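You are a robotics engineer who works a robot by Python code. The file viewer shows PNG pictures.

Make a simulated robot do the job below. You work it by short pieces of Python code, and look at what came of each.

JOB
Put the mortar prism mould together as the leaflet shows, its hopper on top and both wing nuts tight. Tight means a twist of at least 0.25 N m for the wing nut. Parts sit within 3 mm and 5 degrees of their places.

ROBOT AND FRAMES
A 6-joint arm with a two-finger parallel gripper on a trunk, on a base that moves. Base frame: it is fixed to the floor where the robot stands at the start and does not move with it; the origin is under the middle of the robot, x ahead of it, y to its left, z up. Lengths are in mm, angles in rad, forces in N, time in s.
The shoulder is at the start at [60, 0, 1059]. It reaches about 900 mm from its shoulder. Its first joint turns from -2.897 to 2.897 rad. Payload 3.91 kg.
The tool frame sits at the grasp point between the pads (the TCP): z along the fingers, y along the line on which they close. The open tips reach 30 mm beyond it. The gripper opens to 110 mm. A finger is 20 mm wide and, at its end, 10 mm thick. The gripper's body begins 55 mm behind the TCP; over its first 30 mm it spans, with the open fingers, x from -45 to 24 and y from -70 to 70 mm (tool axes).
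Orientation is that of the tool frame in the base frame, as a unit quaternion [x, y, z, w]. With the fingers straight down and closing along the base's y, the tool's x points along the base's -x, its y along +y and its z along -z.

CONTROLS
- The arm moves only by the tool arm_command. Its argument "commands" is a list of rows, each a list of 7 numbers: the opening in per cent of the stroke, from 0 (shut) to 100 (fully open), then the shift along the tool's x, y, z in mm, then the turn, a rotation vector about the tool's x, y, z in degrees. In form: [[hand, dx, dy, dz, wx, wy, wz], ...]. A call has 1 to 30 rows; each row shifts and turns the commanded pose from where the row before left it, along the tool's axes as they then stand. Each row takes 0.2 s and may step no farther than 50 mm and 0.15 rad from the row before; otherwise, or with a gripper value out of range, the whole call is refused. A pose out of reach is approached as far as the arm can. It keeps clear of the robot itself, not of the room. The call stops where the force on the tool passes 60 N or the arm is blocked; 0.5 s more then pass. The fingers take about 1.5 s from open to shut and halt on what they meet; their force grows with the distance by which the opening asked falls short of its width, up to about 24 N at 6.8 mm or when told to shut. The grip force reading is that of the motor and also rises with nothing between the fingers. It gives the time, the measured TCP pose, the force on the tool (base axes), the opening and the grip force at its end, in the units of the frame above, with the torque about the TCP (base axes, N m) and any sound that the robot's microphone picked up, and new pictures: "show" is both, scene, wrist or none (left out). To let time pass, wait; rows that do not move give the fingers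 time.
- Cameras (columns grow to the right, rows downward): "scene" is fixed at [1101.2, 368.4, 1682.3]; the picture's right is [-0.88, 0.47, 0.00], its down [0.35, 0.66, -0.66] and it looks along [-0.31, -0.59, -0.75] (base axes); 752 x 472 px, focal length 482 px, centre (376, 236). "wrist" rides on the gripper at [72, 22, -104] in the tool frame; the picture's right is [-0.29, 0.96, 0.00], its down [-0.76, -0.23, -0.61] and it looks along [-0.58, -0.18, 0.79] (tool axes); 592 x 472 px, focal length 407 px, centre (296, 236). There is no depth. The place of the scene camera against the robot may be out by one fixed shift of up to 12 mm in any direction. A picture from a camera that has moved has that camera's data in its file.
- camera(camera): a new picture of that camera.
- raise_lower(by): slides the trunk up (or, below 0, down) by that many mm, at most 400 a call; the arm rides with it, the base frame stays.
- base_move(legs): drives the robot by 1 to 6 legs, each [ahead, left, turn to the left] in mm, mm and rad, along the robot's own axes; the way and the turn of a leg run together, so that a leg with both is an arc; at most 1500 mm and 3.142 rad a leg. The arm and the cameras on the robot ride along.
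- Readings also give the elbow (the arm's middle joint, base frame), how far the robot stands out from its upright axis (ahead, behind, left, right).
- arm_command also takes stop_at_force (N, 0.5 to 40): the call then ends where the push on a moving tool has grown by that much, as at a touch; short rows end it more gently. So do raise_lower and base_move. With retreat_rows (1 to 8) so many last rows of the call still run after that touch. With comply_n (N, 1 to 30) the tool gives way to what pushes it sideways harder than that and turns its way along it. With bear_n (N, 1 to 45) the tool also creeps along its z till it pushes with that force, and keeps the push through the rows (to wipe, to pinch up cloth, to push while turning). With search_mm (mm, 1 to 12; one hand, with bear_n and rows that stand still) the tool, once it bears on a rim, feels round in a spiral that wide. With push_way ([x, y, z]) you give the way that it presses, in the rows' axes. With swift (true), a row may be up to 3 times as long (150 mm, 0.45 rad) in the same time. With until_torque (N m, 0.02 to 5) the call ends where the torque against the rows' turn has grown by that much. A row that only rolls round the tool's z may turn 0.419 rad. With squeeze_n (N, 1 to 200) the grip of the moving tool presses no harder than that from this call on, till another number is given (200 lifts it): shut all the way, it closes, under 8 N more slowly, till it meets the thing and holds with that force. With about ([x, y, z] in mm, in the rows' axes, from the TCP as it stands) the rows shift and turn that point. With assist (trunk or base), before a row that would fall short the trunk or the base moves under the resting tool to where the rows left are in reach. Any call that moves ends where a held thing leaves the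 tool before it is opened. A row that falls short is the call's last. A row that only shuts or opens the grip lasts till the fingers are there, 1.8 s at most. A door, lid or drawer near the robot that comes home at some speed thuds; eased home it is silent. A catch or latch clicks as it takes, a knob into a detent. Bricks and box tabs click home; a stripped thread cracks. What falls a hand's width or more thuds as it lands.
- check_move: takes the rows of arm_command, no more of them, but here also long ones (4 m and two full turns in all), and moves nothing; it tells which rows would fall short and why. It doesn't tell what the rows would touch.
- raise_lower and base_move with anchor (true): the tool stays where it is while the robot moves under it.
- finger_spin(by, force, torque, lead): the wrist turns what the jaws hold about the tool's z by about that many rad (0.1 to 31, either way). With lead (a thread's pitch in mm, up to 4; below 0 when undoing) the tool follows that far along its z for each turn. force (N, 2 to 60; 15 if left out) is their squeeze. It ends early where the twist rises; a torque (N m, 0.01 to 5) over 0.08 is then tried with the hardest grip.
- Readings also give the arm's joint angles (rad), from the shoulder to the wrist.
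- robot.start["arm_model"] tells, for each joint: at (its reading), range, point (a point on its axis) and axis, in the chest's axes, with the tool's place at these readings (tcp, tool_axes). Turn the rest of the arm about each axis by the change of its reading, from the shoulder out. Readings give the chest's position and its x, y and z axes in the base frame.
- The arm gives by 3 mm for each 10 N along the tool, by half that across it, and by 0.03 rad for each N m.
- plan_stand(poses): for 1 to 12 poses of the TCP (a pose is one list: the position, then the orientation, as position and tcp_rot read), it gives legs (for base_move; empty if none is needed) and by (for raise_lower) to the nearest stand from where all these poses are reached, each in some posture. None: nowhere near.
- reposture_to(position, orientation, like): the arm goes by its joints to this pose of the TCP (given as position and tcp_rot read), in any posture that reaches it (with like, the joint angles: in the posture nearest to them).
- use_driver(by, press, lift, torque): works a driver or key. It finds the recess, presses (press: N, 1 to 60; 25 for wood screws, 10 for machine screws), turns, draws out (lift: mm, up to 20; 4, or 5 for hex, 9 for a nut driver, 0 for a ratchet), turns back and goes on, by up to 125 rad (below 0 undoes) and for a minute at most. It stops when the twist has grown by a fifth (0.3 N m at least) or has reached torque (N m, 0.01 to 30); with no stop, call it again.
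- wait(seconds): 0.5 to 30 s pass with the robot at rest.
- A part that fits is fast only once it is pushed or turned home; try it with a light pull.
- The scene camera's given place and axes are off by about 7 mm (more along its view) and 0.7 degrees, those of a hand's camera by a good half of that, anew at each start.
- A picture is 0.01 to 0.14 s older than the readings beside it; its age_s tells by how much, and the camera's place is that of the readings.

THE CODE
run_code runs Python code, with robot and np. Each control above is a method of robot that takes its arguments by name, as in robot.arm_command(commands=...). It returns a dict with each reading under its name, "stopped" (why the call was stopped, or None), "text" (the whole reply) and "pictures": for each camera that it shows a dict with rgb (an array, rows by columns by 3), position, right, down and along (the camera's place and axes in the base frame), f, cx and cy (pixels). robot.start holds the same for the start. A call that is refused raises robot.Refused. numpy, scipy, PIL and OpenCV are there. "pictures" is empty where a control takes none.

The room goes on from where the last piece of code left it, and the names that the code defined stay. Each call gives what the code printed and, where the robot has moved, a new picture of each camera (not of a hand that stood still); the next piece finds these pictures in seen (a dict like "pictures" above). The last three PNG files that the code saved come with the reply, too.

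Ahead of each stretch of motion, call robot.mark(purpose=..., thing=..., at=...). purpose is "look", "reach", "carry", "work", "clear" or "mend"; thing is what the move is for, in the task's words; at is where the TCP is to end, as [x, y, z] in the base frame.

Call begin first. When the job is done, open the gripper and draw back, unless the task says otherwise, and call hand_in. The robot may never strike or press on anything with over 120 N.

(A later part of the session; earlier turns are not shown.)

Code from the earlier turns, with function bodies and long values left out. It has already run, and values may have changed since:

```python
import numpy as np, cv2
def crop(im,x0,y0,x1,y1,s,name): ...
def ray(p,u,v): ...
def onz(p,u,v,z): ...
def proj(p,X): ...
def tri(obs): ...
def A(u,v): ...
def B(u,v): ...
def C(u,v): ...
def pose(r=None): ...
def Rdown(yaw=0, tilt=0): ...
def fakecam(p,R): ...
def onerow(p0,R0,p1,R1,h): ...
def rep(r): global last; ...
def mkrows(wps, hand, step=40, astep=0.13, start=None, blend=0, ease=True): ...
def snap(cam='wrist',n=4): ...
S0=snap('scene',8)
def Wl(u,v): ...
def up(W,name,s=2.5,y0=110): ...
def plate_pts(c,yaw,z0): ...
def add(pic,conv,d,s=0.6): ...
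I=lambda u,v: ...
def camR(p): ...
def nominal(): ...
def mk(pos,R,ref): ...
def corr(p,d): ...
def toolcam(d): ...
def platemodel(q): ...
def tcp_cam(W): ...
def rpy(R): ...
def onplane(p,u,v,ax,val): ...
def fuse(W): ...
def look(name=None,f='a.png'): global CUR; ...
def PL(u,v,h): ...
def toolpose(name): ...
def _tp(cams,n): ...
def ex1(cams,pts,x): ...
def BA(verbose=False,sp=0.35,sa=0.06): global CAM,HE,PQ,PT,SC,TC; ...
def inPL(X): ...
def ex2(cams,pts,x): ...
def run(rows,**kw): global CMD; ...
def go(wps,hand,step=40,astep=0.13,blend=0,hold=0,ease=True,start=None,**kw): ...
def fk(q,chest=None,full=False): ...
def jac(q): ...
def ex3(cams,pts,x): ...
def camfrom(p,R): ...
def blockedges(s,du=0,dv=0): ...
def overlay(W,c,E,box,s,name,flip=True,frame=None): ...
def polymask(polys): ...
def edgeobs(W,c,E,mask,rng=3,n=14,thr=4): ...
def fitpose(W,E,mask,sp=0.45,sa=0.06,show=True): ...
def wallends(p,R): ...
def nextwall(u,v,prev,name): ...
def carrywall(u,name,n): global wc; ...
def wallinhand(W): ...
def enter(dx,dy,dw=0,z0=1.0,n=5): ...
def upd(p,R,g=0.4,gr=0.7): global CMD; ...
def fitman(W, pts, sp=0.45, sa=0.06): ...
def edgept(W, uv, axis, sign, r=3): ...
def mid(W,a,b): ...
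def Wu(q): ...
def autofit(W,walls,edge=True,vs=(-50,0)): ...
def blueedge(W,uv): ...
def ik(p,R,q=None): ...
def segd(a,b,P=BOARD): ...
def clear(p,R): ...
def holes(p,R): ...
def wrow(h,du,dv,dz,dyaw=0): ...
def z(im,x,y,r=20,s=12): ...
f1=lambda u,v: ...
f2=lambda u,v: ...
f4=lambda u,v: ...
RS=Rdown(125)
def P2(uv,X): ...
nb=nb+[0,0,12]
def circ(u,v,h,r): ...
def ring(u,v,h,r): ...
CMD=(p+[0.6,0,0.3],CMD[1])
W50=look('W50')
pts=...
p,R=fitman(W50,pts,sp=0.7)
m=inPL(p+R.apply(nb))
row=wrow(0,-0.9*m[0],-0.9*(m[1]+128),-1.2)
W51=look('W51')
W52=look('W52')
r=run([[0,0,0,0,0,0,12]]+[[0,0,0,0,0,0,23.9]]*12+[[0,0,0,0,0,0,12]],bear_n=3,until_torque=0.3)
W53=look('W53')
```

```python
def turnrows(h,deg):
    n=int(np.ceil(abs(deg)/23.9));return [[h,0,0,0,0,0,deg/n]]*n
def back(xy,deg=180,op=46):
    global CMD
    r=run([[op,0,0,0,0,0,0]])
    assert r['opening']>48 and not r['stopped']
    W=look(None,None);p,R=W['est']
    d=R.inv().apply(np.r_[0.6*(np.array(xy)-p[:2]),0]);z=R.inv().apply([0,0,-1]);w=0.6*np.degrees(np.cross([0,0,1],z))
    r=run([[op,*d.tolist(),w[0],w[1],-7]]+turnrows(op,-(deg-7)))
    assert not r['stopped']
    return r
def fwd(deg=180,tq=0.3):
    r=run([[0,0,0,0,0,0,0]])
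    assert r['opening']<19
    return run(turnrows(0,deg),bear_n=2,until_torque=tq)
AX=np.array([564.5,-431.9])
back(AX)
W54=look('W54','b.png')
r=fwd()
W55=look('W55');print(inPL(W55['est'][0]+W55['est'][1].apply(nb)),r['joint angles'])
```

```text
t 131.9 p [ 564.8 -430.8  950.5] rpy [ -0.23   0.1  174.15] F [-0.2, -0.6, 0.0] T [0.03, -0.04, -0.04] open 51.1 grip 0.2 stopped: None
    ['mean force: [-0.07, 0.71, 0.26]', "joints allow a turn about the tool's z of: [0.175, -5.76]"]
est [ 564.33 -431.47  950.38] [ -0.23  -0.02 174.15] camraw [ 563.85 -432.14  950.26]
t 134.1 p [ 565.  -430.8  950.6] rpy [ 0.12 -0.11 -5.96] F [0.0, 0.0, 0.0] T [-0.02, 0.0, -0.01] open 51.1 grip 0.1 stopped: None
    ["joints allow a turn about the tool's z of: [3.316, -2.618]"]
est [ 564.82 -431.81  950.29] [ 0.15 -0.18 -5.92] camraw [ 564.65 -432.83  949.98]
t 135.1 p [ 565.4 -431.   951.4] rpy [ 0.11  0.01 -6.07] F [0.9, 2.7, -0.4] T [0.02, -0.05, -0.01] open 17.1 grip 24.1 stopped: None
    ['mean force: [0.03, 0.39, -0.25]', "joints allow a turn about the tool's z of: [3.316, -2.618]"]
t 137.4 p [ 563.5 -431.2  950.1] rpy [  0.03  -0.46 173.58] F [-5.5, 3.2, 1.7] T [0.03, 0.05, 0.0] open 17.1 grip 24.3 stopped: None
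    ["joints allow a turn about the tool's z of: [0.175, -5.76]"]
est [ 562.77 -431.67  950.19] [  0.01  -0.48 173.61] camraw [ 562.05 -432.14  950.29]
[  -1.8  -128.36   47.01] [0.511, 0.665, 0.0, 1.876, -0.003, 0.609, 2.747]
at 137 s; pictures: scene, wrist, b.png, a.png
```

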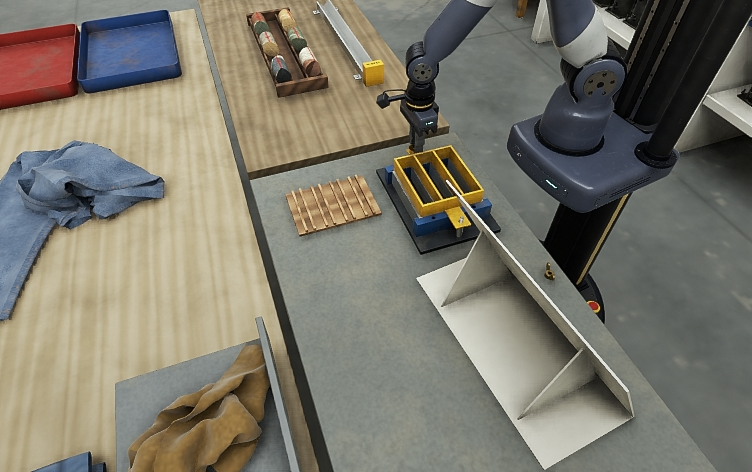

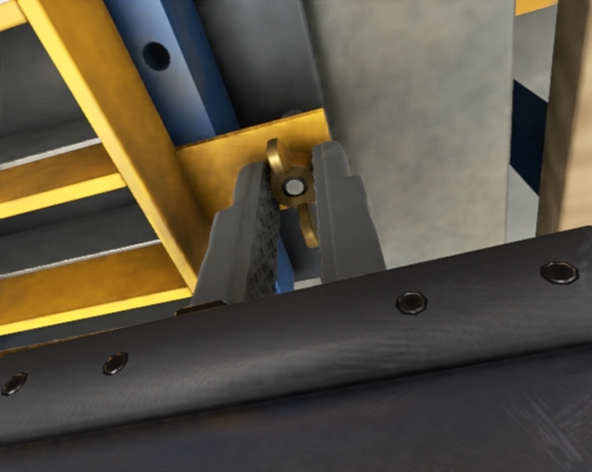

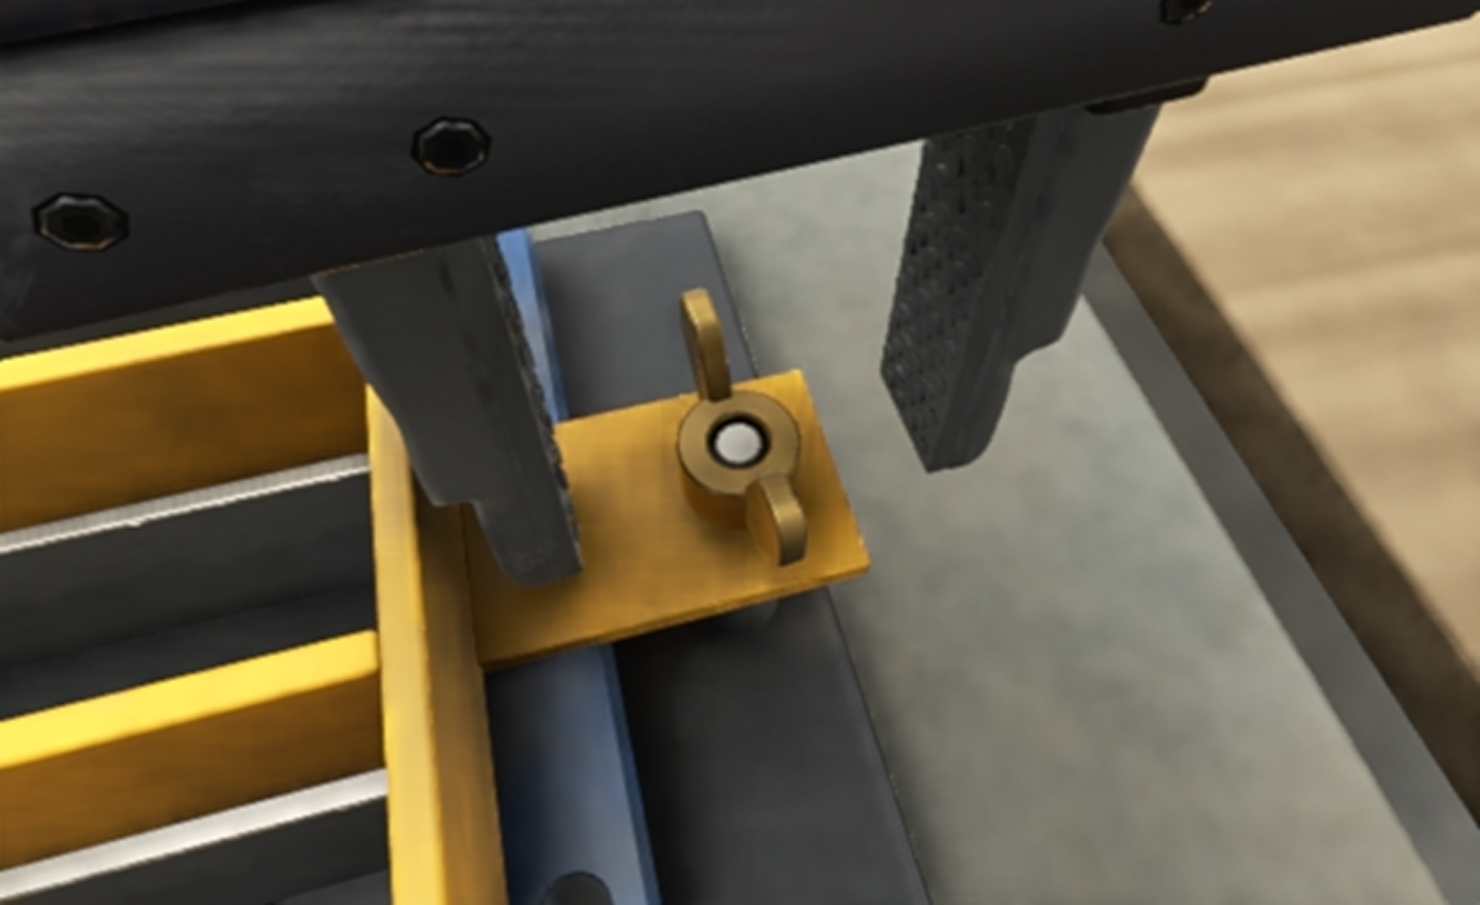

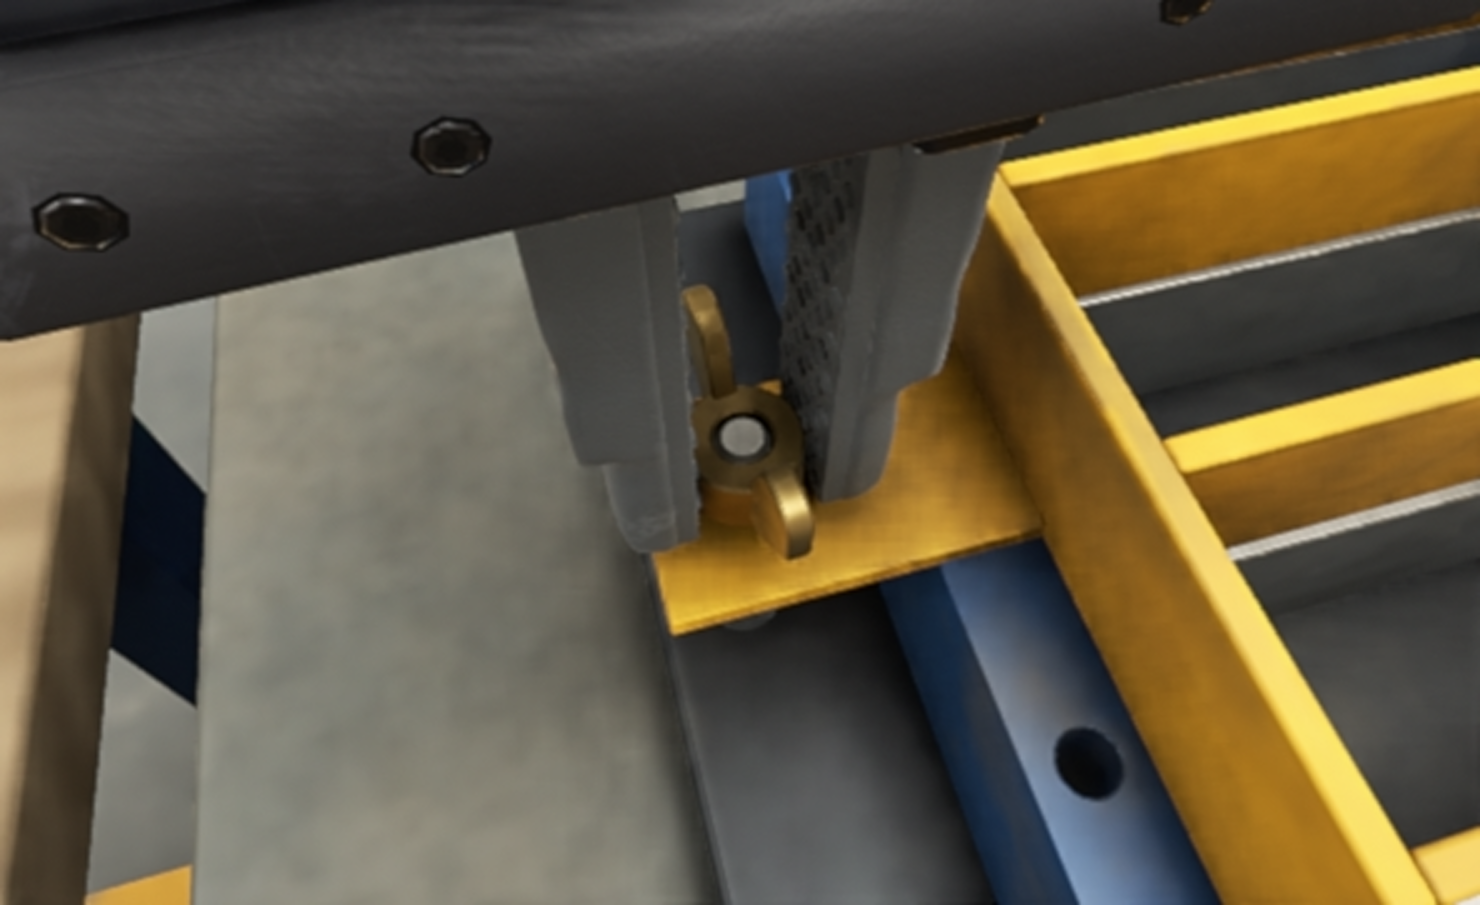

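```python
AX=np.array([563.8,-431.6])
for i in range(6):
    back(AX)
    r=fwd()
    W=look(None);print('---',i,inPL(W['est'][0]+W['est'][1].apply(nb)))
    if r['stopped'] or abs(r['wrist_torque'][2])>0.1 or np.hypot(*r['ft_force'][:2])>9: break
```

```text
t 138.5 p [ 564.9 -431.4  947.6] rpy [  0.03  -0.46 173.58] F [-0.1, 0.0, 0.0] T [0.0, 0.02, -0.01] open 50.8 grip 0.1 stopped: None
    ['mean force: [-0.43, 0.09, 0.02]', "joints allow a turn about the tool's z of: [0.175, -5.76]"]
est [ 563.7  -431.89  948.36] [ -0.02  -0.53 173.48] camraw [ 562.51 -432.39  949.11]
t 140.8 p [ 565.  -432.6  949.3] rpy [ 0.36 -0.33 -5.85] F [0.4, 0.5, 0.1] T [-0.01, 0.01, -0.01] open 50.8 grip 0.2 stopped: None
    ["joints allow a turn about the tool's z of: [3.316, -2.618]"]
t 141.7 p [ 563.8 -431.9  949.3] rpy [ 0.26 -0.56 -5.85] F [1.0, 4.0, 0.1] T [0.04, 0.02, -0.01] open 17.1 grip 23.9 stopped: None
    ['mean force: [0.57, 2.24, 0.04]', "joints allow a turn about the tool's z of: [3.316, -2.618]"]
t 144.1 p [ 563.8 -431.   948.6] rpy [ -0.02   0.34 173.81] F [-2.2, 3.9, 2.0] T [0.08, 0.04, 0.05] open 17.1 grip 24.5 stopped: None
    ["joints allow a turn about the tool's z of: [0.175, -5.76]"]
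est [ 562.81 -431.3   947.96] [  0.01   0.39 173.76] camraw [ 561.83 -431.59  947.32]
--- 0 [  -1.31 -127.97   44.77]
t 145.7 p [ 563.7 -431.7  948. ] rpy [ -0.01   0.23 173.58] F [0.5, 0.1, 0.4] T [0.0, 0.02, 0.01] open 51.1 grip 0.0 stopped: None
    ['mean force: [-0.75, 0.28, 0.3]', "joints allow a turn about the tool's z of: [0.175, -5.76]"]
est [ 562.33 -431.45  947.52] [ -0.08   0.22 173.57] camraw [ 560.96 -431.21  947.04]
t 148.0 p [ 565.8 -432.8  947.7] rpy [ 0.13 -0.34 -6.07] F [-1.0, -0.2, -0.1] T [-0.03, 0.02, -0.01] open 51.1 grip 0.0 stopped: None
    ["joints allow a turn about the tool's z of: [3.316, -2.618]"]
t 148.9 p [ 565.8 -432.4  948.7] rpy [ 0.13 -0.34 -6.07] F [1.3, 3.4, 0.1] T [0.04, 0.01, -0.03] open 16.9 grip 24.0 stopped: None
    ['mean force: [0.42, 1.12, 0.15]', "joints allow a turn about the tool's z of: [3.316, -2.618]"]
t 151.2 p [ 563.8 -430.9  947.2] rpy [  0.11   0.01 173.81] F [-6.4, 1.4, 2.0] T [0.05, 0.12, -0.01] open 16.8 grip 24.1 stopped: None
    ["joints allow a turn about the tool's z of: [0.175, -5.76]"]
est [ 563.49 -431.51  947.5 ] [  0.21  -0.02 173.87] camraw [ 563.19 -432.13  947.81]
--- 1 [  -0.84 -128.21   44.31]
t 152.8 p [ 565.6 -431.2  947.2] rpy [  0.13  -0.22 173.46] F [0.1, 0.6, -0.3] T [-0.01, -0.02, -0.03] open 50.5 grip 0.0 stopped: None
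    ['mean force: [-0.67, 0.21, 0.28]', "joints allow a turn about the tool's z of: [0.175, -5.76]"]
est [ 564.43 -431.51  947.38] [  0.19  -0.22 173.47] camraw [ 563.26 -431.81  947.56]
t 155.1 p [ 565.5 -433.   946.6] rpy [ 0.02 -0.46 -6.07] F [0.0, -1.2, -0.2] T [-0.02, 0.02, 0.03] open 50.5 grip 0.0 stopped: None
    ["joints allow a turn about the tool's z of: [3.316, -2.618]"]
t 156.0 p [ 565.9 -431.5  946.2] rpy [ 0.13 -0.34 -6.07] F [-0.1, 3.5, -0.8] T [0.04, 0.0, -0.01] open 16.4 grip 23.8 stopped: None
    ['mean force: [-0.24, 1.72, -0.08]', "joints allow a turn about the tool's z of: [3.316, -2.618]"]
t 158.3 p [ 562.9 -431.9  946.8] rpy [  0.     0.   173.69] F [-5.8, 3.3, 1.7] T [0.09, 0.14, 0.05] open 15.9 grip 24.3 stopped: None
    ["joints allow a turn about the tool's z of: [0.175, -5.76]"]
est [ 562.68 -431.71  946.16] [  0.03  -0.04 173.72] camraw [ 562.46 -431.52  945.53]
--- 2 [  -1.64 -128.41   42.97]
t 159.9 p [ 563.7 -431.   946.9] rpy [  0.     0.   173.35] F [-0.3, -1.1, 1.9] T [0.01, -0.01, 0.0] open 50.8 grip 0.1 stopped: None
    ['mean force: [-0.96, -0.04, 0.96]', "joints allow a turn about the tool's z of: [0.175, -5.76]"]
est [ 562.54 -431.54  946.33] [ -0.02   0.01 173.38] camraw [ 561.38 -432.07  945.77]
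t 162.2 p [ 567.5 -433.3  946. ] rpy [ 0.15 -0.68 -6.07] F [1.6, 0.2, 0.5] T [0.03, -0.02, -0.03] open 50.2 grip 0.1 stopped: None
    ["joints allow a turn about the tool's z of: [3.316, -2.618]"]
t 163.1 p [ 565.9 -431.8  946.2] rpy [ 0.01 -0.23 -6.19] F [1.1, 4.1, 2.2] T [-0.02, 0.01, 0.0] open 15.8 grip 24.1 stopped: None
    ['mean force: [0.78, 2.02, 1.49]', "joints allow a turn about the tool's z of: [3.316, -2.618]"]
t 166.2 p [ 562.6 -431.9  945.7] rpy [ -0.22  -0.24 174.04] F [-9.2, 3.7, 1.2] T [-0.08, 0.1, 0.05] open 15.8 grip 23.9 stopped: None
    ["joints allow a turn about the tool's z of: [0.175, -5.76]"]
est [ 562.06 -432.12  945.98] [ -0.22  -0.19 173.95] camraw [ 561.52 -432.34  946.26]
--- 3 [  -2.28 -128.77   42.79]
at 166 s; pictures: scene, wrist, a.png
```

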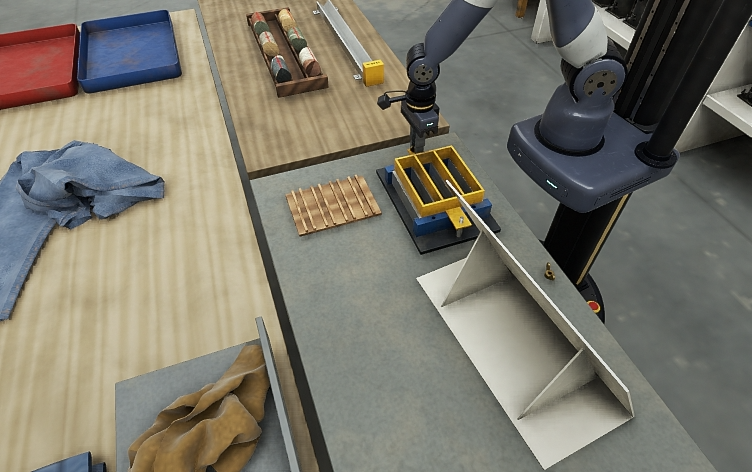

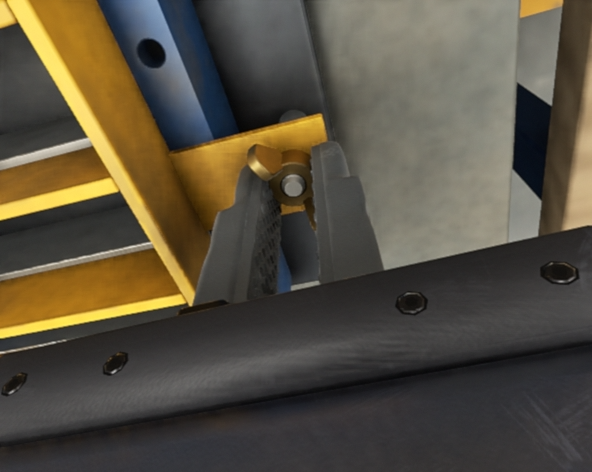

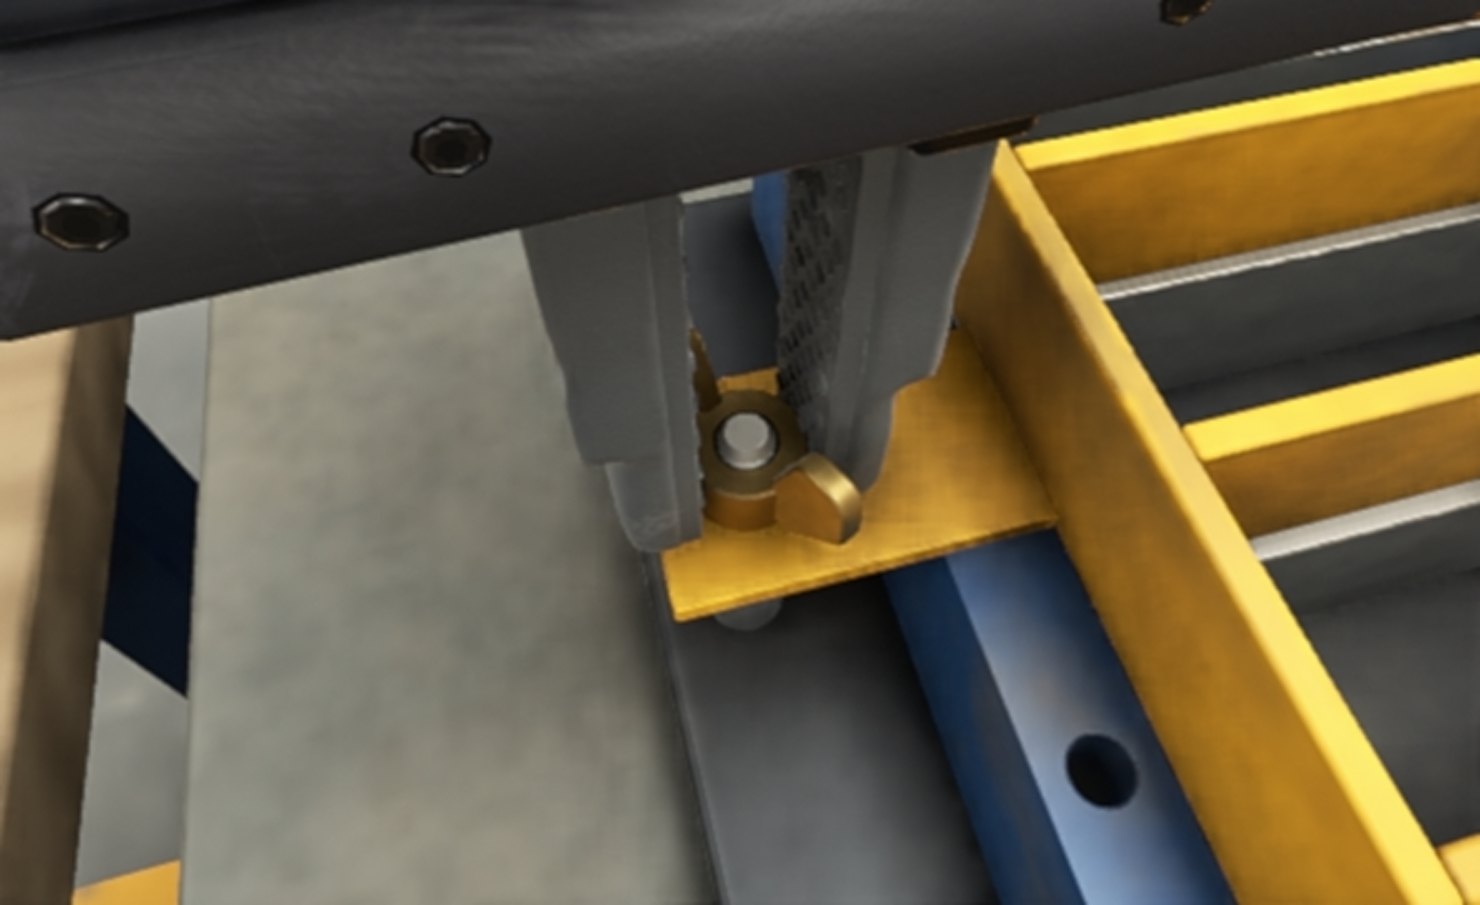

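```python
AX=np.array([564.3,-431.6])
def back(xy,zt,deg=180,op=46,g=0.7):
    r=run([[op,0,0,0,0,0,0]])
    assert r['opening']>48 and not r['stopped']
    p,R=pose()
    d=R.inv().apply(np.r_[g*(np.array(xy)-p[:2]),zt-p[2]]);z=R.inv().apply([0,0,-1]);w=0.5*np.degrees(np.cross([0,0,1],z))
    r=run([[op,*d.tolist(),w[0],w[1],-7]]+turnrows(op,-(deg-7)))
    assert not r['stopped']
    return r
back(AX,948.3,203,g=1)
W56=look('W56')
```

```text
t 167.8 p [ 562.9 -431.   947.2] rpy [ -0.22  -0.24 173.93] F [1.3, -0.8, 1.1] T [0.02, -0.02, 0.02] open 50.9 grip 0.0 stopped: None
    ['mean force: [-0.46, -0.11, 0.69]', "joints allow a turn about the tool's z of: [0.175, -5.76]"]
t 170.4 p [ 568.4 -434.5  946.8] rpy [-0.22 -0.66 17.02] F [0.4, 0.2, -0.3] T [-0.05, -0.01, -0.01] open 51.2 grip 0.1 stopped: None
    ["joints allow a turn about the tool's z of: [3.84, -2.094]"]
est [ 568.38 -433.5   946.78] [-0.18 -0.65 16.97] camraw [ 568.36 -432.51  946.76]
at 170 s; pictures: scene, wrist, a.png
```

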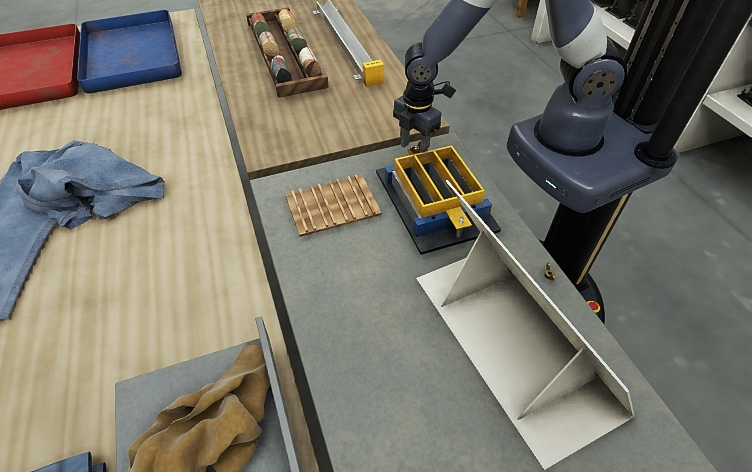

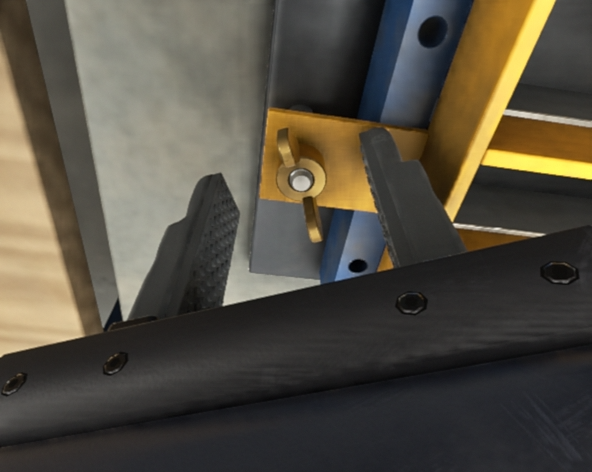

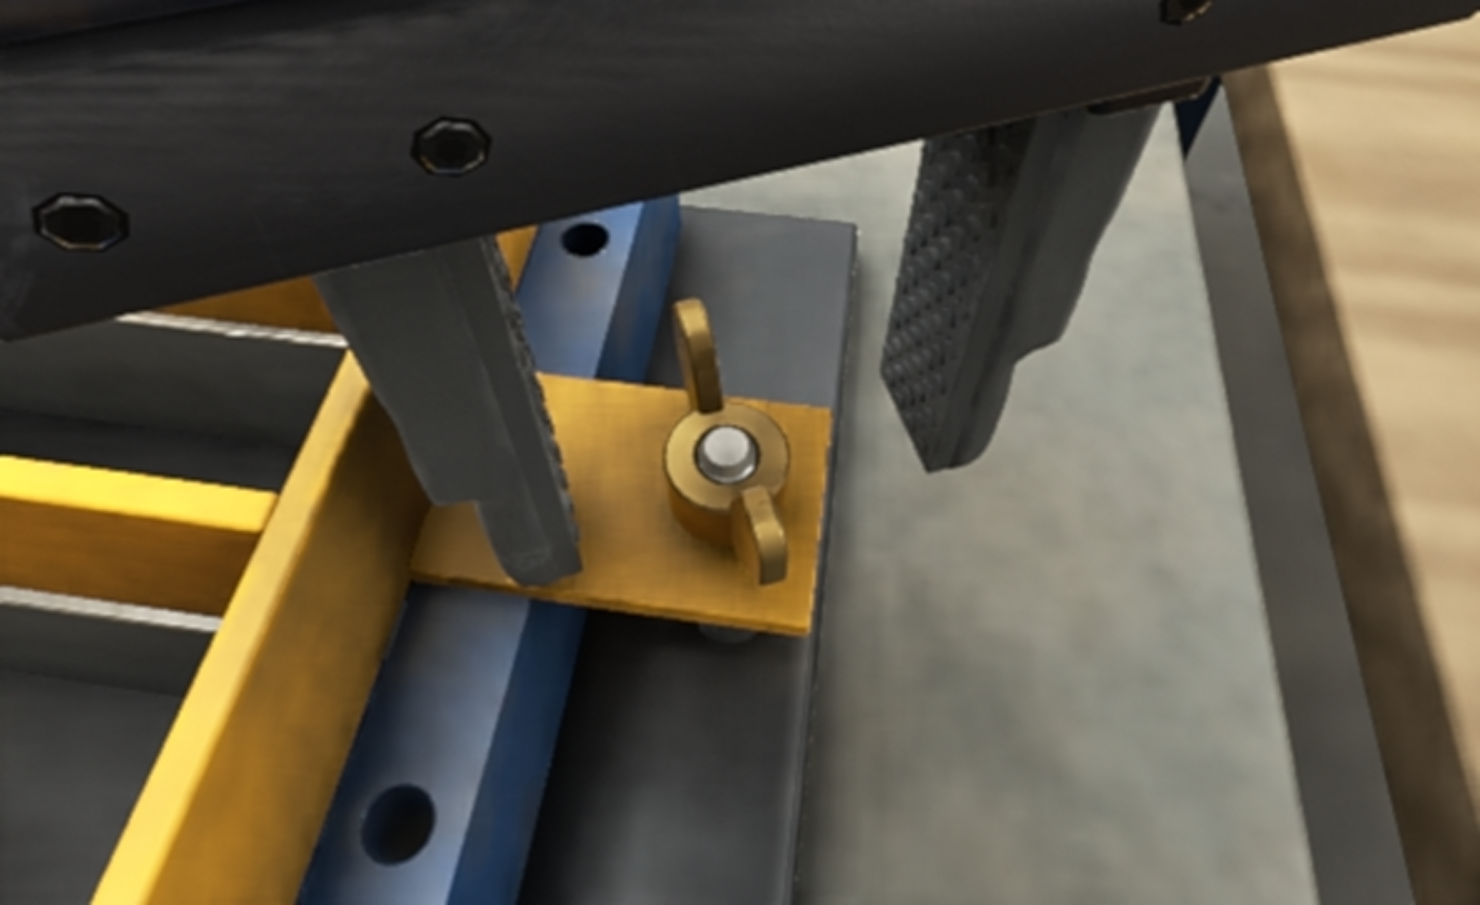

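```python
pts=P2((726,446),(0,-128,58))+P2((585,239),(50,-93.4,40))+P2((398,823),(-50,-93.4,40))+P2((856,223),(98.6,-143.7,0))
p,R=fitman(W56,pts,sp=0.7);print(p,rpy(R),inPL(p))
c=camfrom(p,R);print([inPL(onz(c,*Wl(*uv),PQ[2]+44.5)) for uv in[(831,408),(810,627)]])
CMD=(p,R)
go([(PL(0,-128,78.5),Rdown(rpy(R)[2]))],46,hold=1)
W57=look('W57')
```

```text
delta [-0.49  0.23 -0.54  0.01  0.    0.03] res [-0.22  0.15  0.2  -0.18  0.17  0.37  0.02 -0.4 ]
[ 567.89 -433.27  946.24] [-0.17 -0.65 17.  ] [   4.04 -129.1    76.07]
[array([  16.68, -141.97,   44.5 ]), array([ -19.06, -142.14,   44.5 ])]
t 170.9 p [ 564.4 -431.4  948.6] rpy [-0.31  0.28 17.02] F [0.1, -0.1, 1.2] T [0.03, 0.0, 0.01] open 51.2 grip 0.0 stopped: None
    ["joints allow a turn about the tool's z of: [3.665, -2.094]"]
est [ 564.93 -430.98  948.51] [-0.23  0.21 17.  ] camraw [ 565.46 -430.57  948.43]
at 171 s; pictures: scene, wrist, a.png
```

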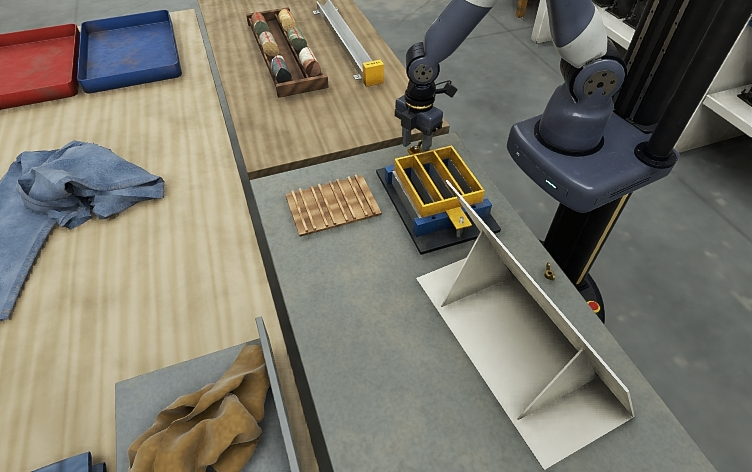

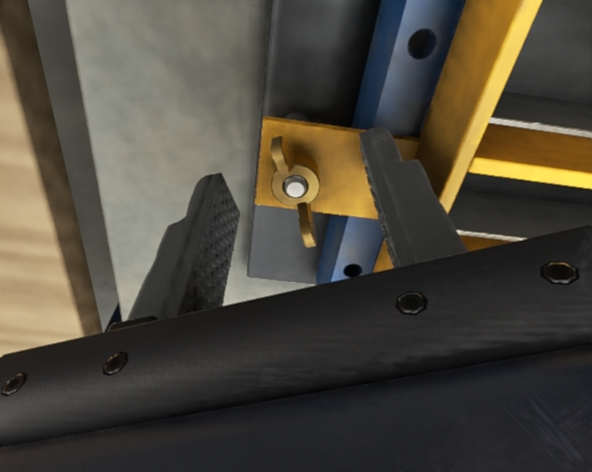

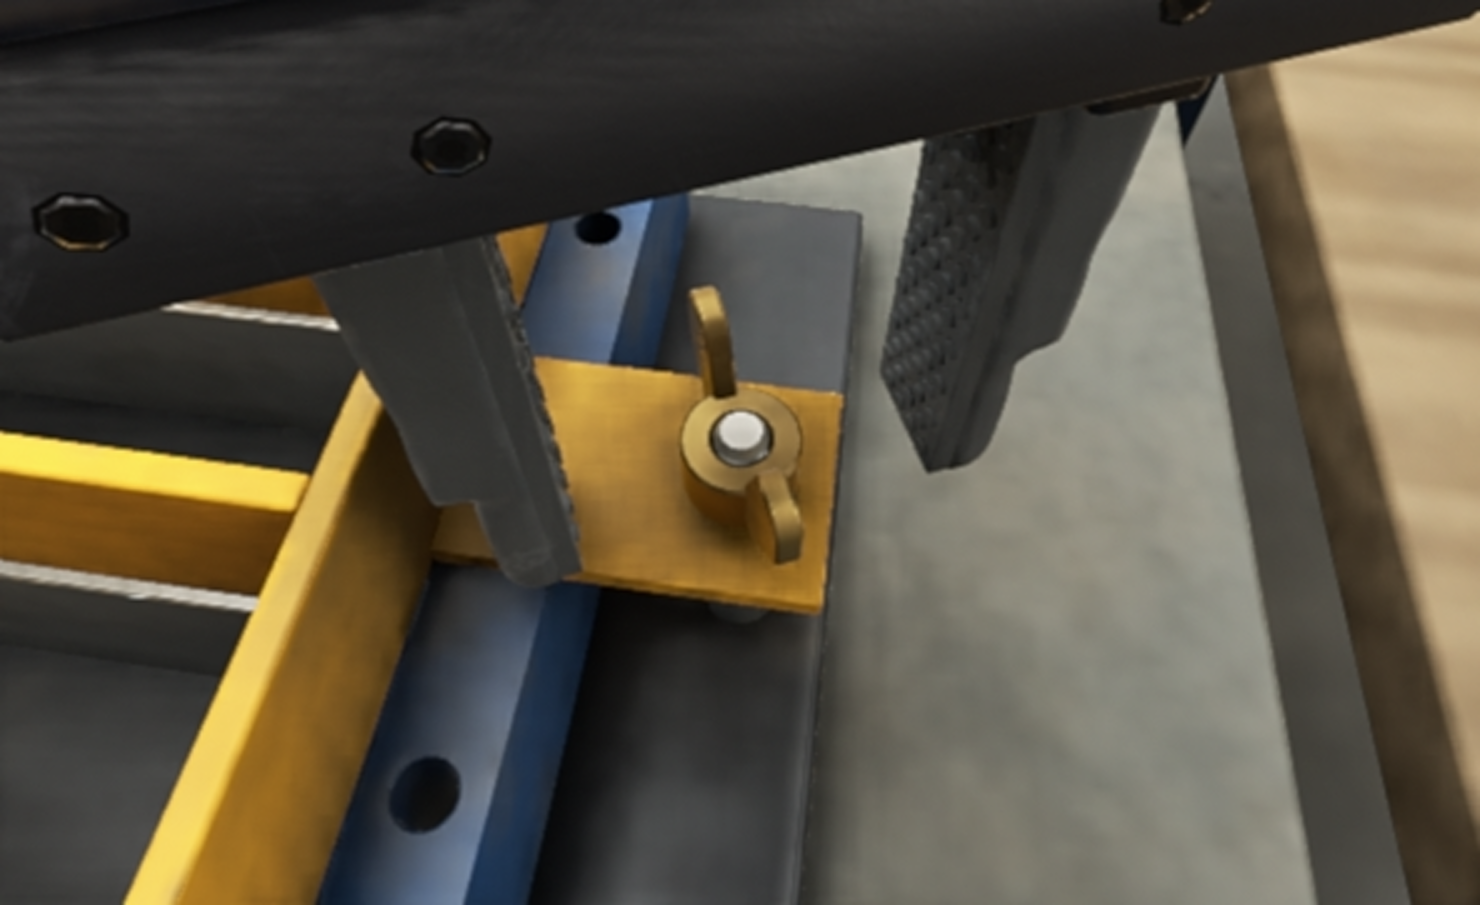

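```python
print(onz(TC,*Wl(742,430),20.3))
def fwd(deg=180,tq=0.35,st=18):
    r=run([[0,0,0,0,0,0,0]])
    assert r['opening']<19.5
    n=int(np.ceil(deg/st))
    return run([[0,0,0,0,0,0,deg/n]]*n,until_torque=tq)
r=fwd(200)
W58=look('W58')
```

```text
[ 0.45 -0.28 20.3 ]
t 171.9 p [ 564.1 -431.5  948.7] rpy [-0.29  0.39 17.02] F [-0.1, 0.8, 0.5] T [-0.03, 0.0, 0.0] open 16.9 grip 24.0 stopped: None
    ['mean force: [0.0, 0.2, -0.17]', "joints allow a turn about the tool's z of: [3.665, -2.094]"]
t 174.8 p [ 564.3 -431.5  948.1] rpy [  0.11   0.12 176.56] F [1.9, 2.5, -0.3] T [0.02, -0.01, 0.02] open 16.9 grip 23.7 stopped: None
    ["joints allow a turn about the tool's z of: [0.175, -5.585]"]
est [ 564.01 -431.95  947.64] [  0.11   0.06 176.58] camraw [ 563.73 -432.4   947.19]
at 175 s; pictures: scene, wrist, a.png
```

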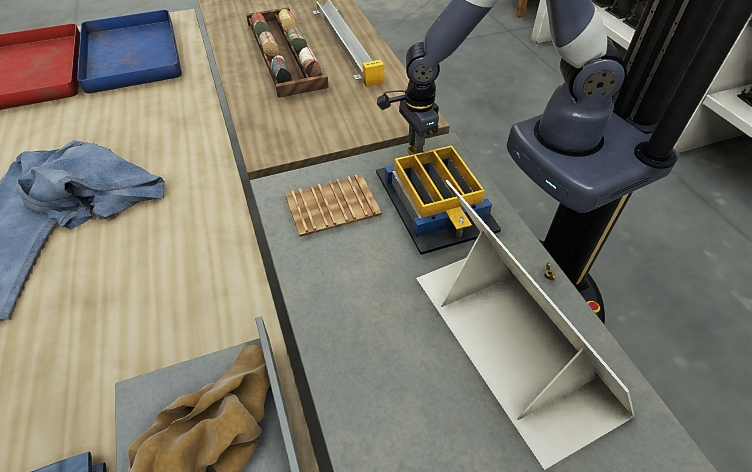

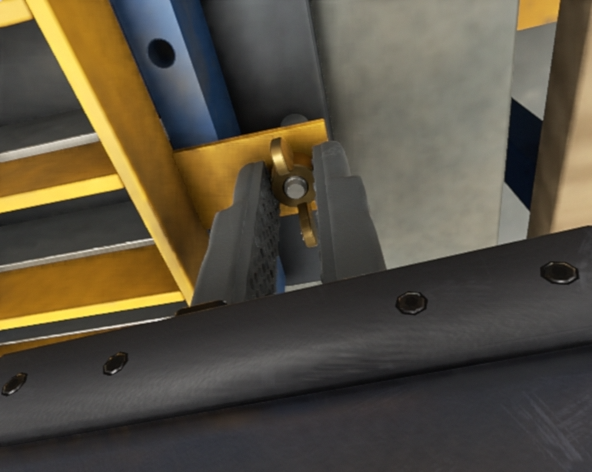

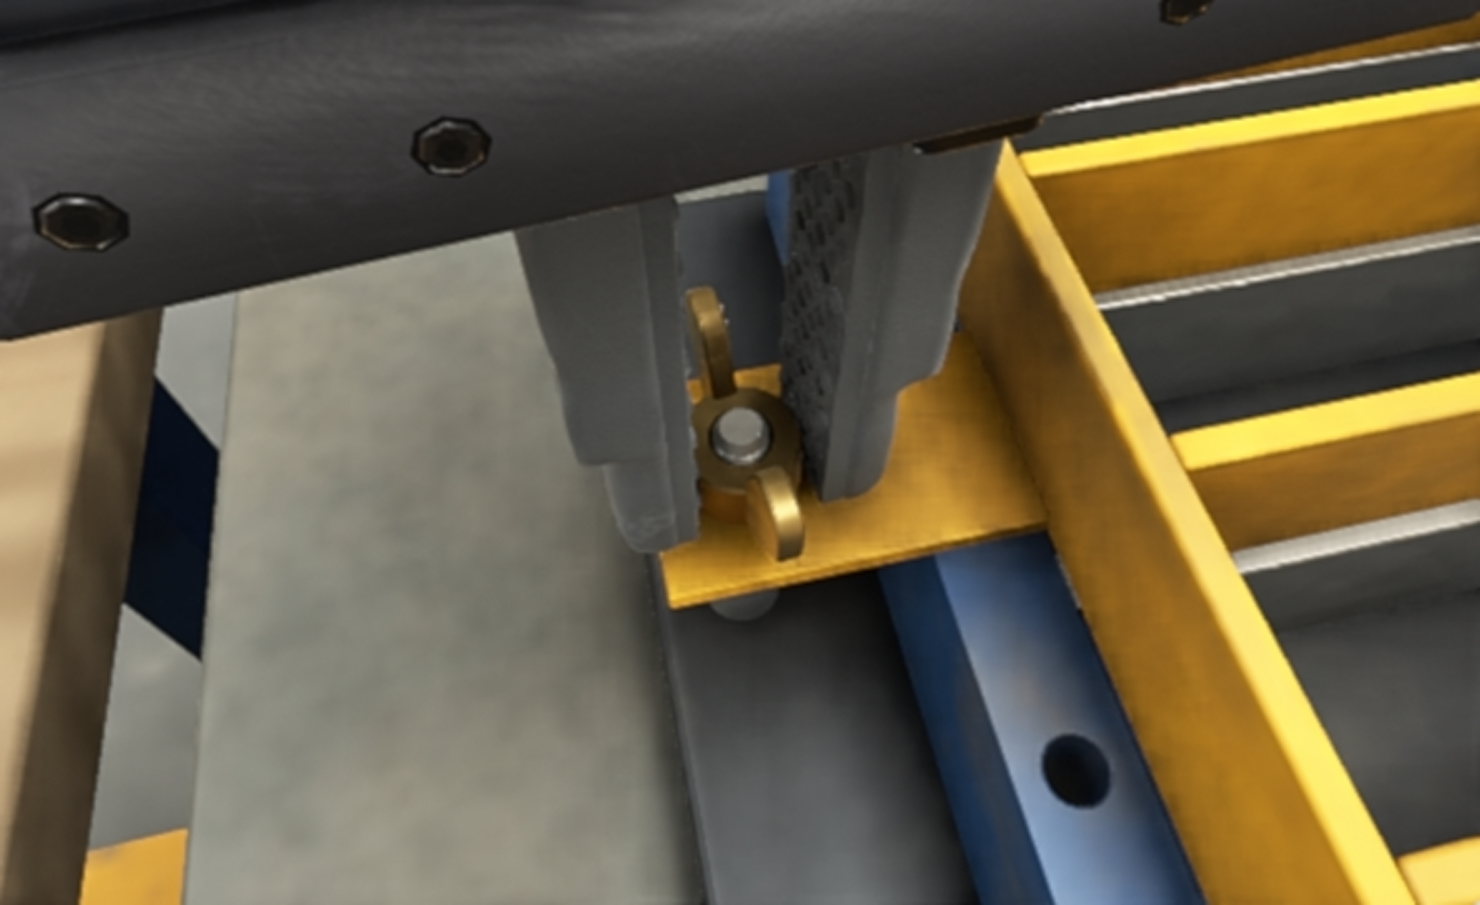

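```python
def back(deg=180,op=46,dz=0):
    r=run([[op,0,0,0,0,0,0]])
    assert r['opening']>48 and not r['stopped']
    r=run(([[op,0,0,dz,0,0,-8]]+turnrows(op,-(deg-8))) if dz else turnrows(op,-deg))
    assert not r['stopped']
    return r
for i in range(2):
    back()
    r=fwd()
    W=look(None)
    if r['stopped'] or abs(r['wrist_torque'][2])>0.1 or np.hypot(*r['ft_force'][:2])>8: break
```

```text
t 175.5 p [ 563.6 -432.   949.7] rpy [  0.23   0.12 177.02] F [0.1, -0.5, 0.2] T [0.0, -0.01, 0.04] open 50.8 grip 0.1 stopped: None
    ['mean force: [0.51, 0.61, -0.66]', "joints allow a turn about the tool's z of: [0.175, -5.585]"]
t 177.7 p [ 563.2 -431.7  949.2] rpy [-0.11 -0.   -2.98] F [-0.1, -0.3, -0.9] T [0.01, -0.03, 0.0] open 50.8 grip 0.0 stopped: None
    ["joints allow a turn about the tool's z of: [3.316, -2.443]"]
t 178.6 p [ 563.8 -431.4  948.3] rpy [-0.23 -0.01 -3.21] F [-0.6, -1.4, 0.7] T [-0.05, 0.03, 0.0] open 17.2 grip 24.3 stopped: None
    ['mean force: [-0.08, -0.55, 0.33]', "joints allow a turn about the tool's z of: [3.316, -2.443]"]
t 181.0 p [ 562.5 -432.8  948.3] rpy [  0.     0.   177.02] F [-2.6, 0.0, -1.1] T [0.06, 0.07, 0.06] open 16.0 grip 23.7 stopped: None
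    ["joints allow a turn about the tool's z of: [0.175, -5.585]"]
est [ 562.18 -432.43  948.02] [ -0.02  -0.03 176.96] camraw [ 561.87 -432.05  947.73]
t 182.0 p [ 564.9 -432.4  949.3] rpy [  0.     0.   177.02] F [0.1, -0.4, -0.2] T [0.0, 0.02, 0.01] open 51.0 grip 0.1 stopped: None
    ['mean force: [-0.55, 0.17, -0.87]', "joints allow a turn about the tool's z of: [0.175, -5.585]"]
t 184.3 p [ 564.1 -432.4  949.9] rpy [-0.12  0.23 -2.98] F [0.1, -0.9, -0.5] T [0.01, 0.01, -0.05] open 51.0 grip 0.0 stopped: None
    ["joints allow a turn about the tool's z of: [3.316, -2.443]"]
t 185.2 p [ 563.8 -432.1  950.1] rpy [ 0.11  0.35 -2.98] F [-2.6, 1.9, 0.3] T [0.02, 0.04, 0.04] open 15.8 grip 23.8 stopped: None
    ['mean force: [-0.71, 0.41, 0.21]', "joints allow a turn about the tool's z of: [3.316, -2.443]"]
t 187.1 p [ 564.8 -431.   948.6] rpy [  -0.39   -0.12 -101.77] F [0.6, 0.1, 0.7] T [0.05, -0.1, 0.5] open 17.3 grip 24.7 stopped: stopped in row 7: the torque grew by the amount asked; the commanded pose is now the measured one
    ["joints allow a turn about the tool's z of: [1.571, -4.189]", 'stopped in row 7: the torque grew by the amount asked; the commanded pose is now the measured one']
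est [ 564.19 -431.67  948.5 ] [  -0.25   -0.12 -101.77] camraw [ 563.58 -432.34  948.4 ]
at 187 s; pictures: scene, wrist, a.png
```

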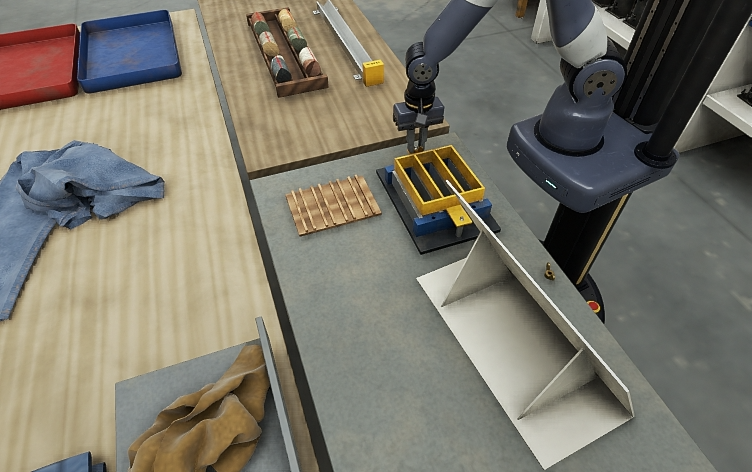

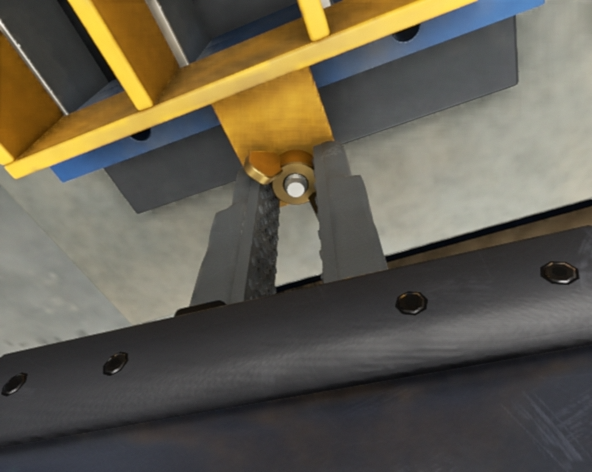

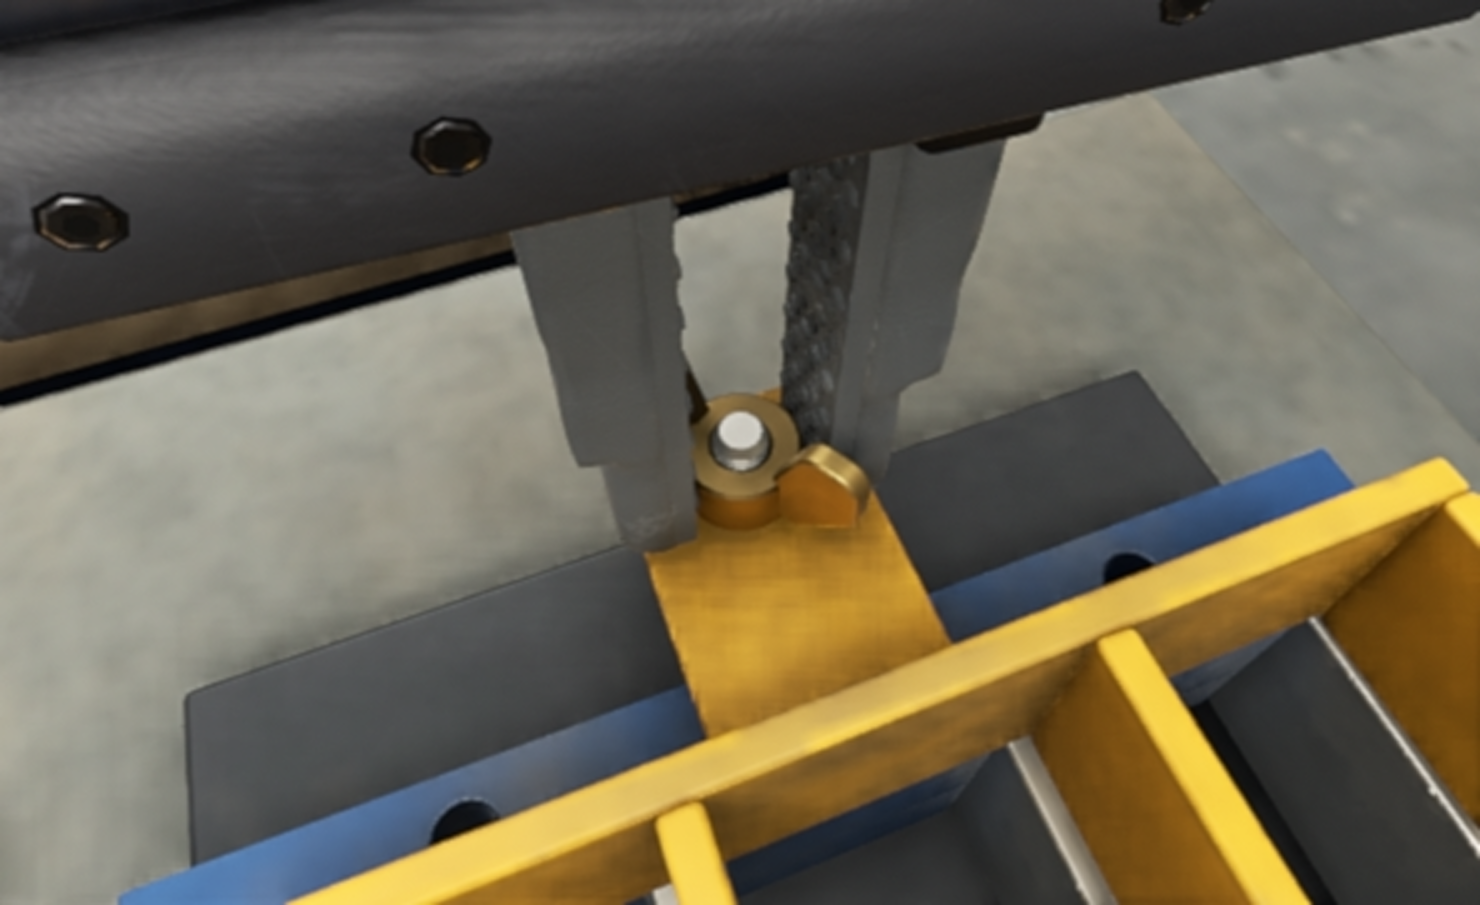

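```python
W59=CUR;c=camfrom(*W59['est'])
print([inPL(onz(c,*Wl(*uv),PQ[2]+h)) for uv,h in[((186,694),0),((1138,370),0),((740,428),58),((1323,449),40),((118,893),40),((1444,457),74.5)]])
S2=snap('scene',8)
crop(S2['rgb'],370,120,520,260,7,'a.png')
d=np.abs(S2['rgb'].astype(int)-S0['rgb']).clip(0,80)*3
crop(d.astype(np.uint8),370,120,520,260,7,'b.png')
p,R=W59['est']
def box(x0,x1,y0,y1,z0,z1):
    E=[]
    for y in(y0,y1):
        for z in(z0,z1):E.append(((x0,y,z),(x1,y,z)))
        for x in(x0,x1):E.append(((x,y,z0),(x,y,z1)))
    for x in(x0,x1):
        for z in(z0,z1):E.append(((x,y0,z),(x,y1,z)))
    return E
E=[(p+R.apply(a),p+R.apply(b)) for a,b in box(-24,24,-55,55,-100,-55)+box(-10,10,8.6,18.6,0,30)+box(-10,10,-18.6,-8.6,0,30)]
overlay(S2,CAM['S0'],E,(375,70,465,165),10,'c.png',flip=False,frame=1)
```

```text
[array([  98.53, -143.98,    0.  ]), array([ -98.87, -143.27,    0.  ]), array([  -0.05, -128.03,   58.  ]), array([ -90.73, -101.06,   40.  ]), array([  91.99, -102.88,   40.  ]), array([-75.71, -84.6 ,  74.5 ])]
at 187 s; pictures: a.png, b.png, c.png
```

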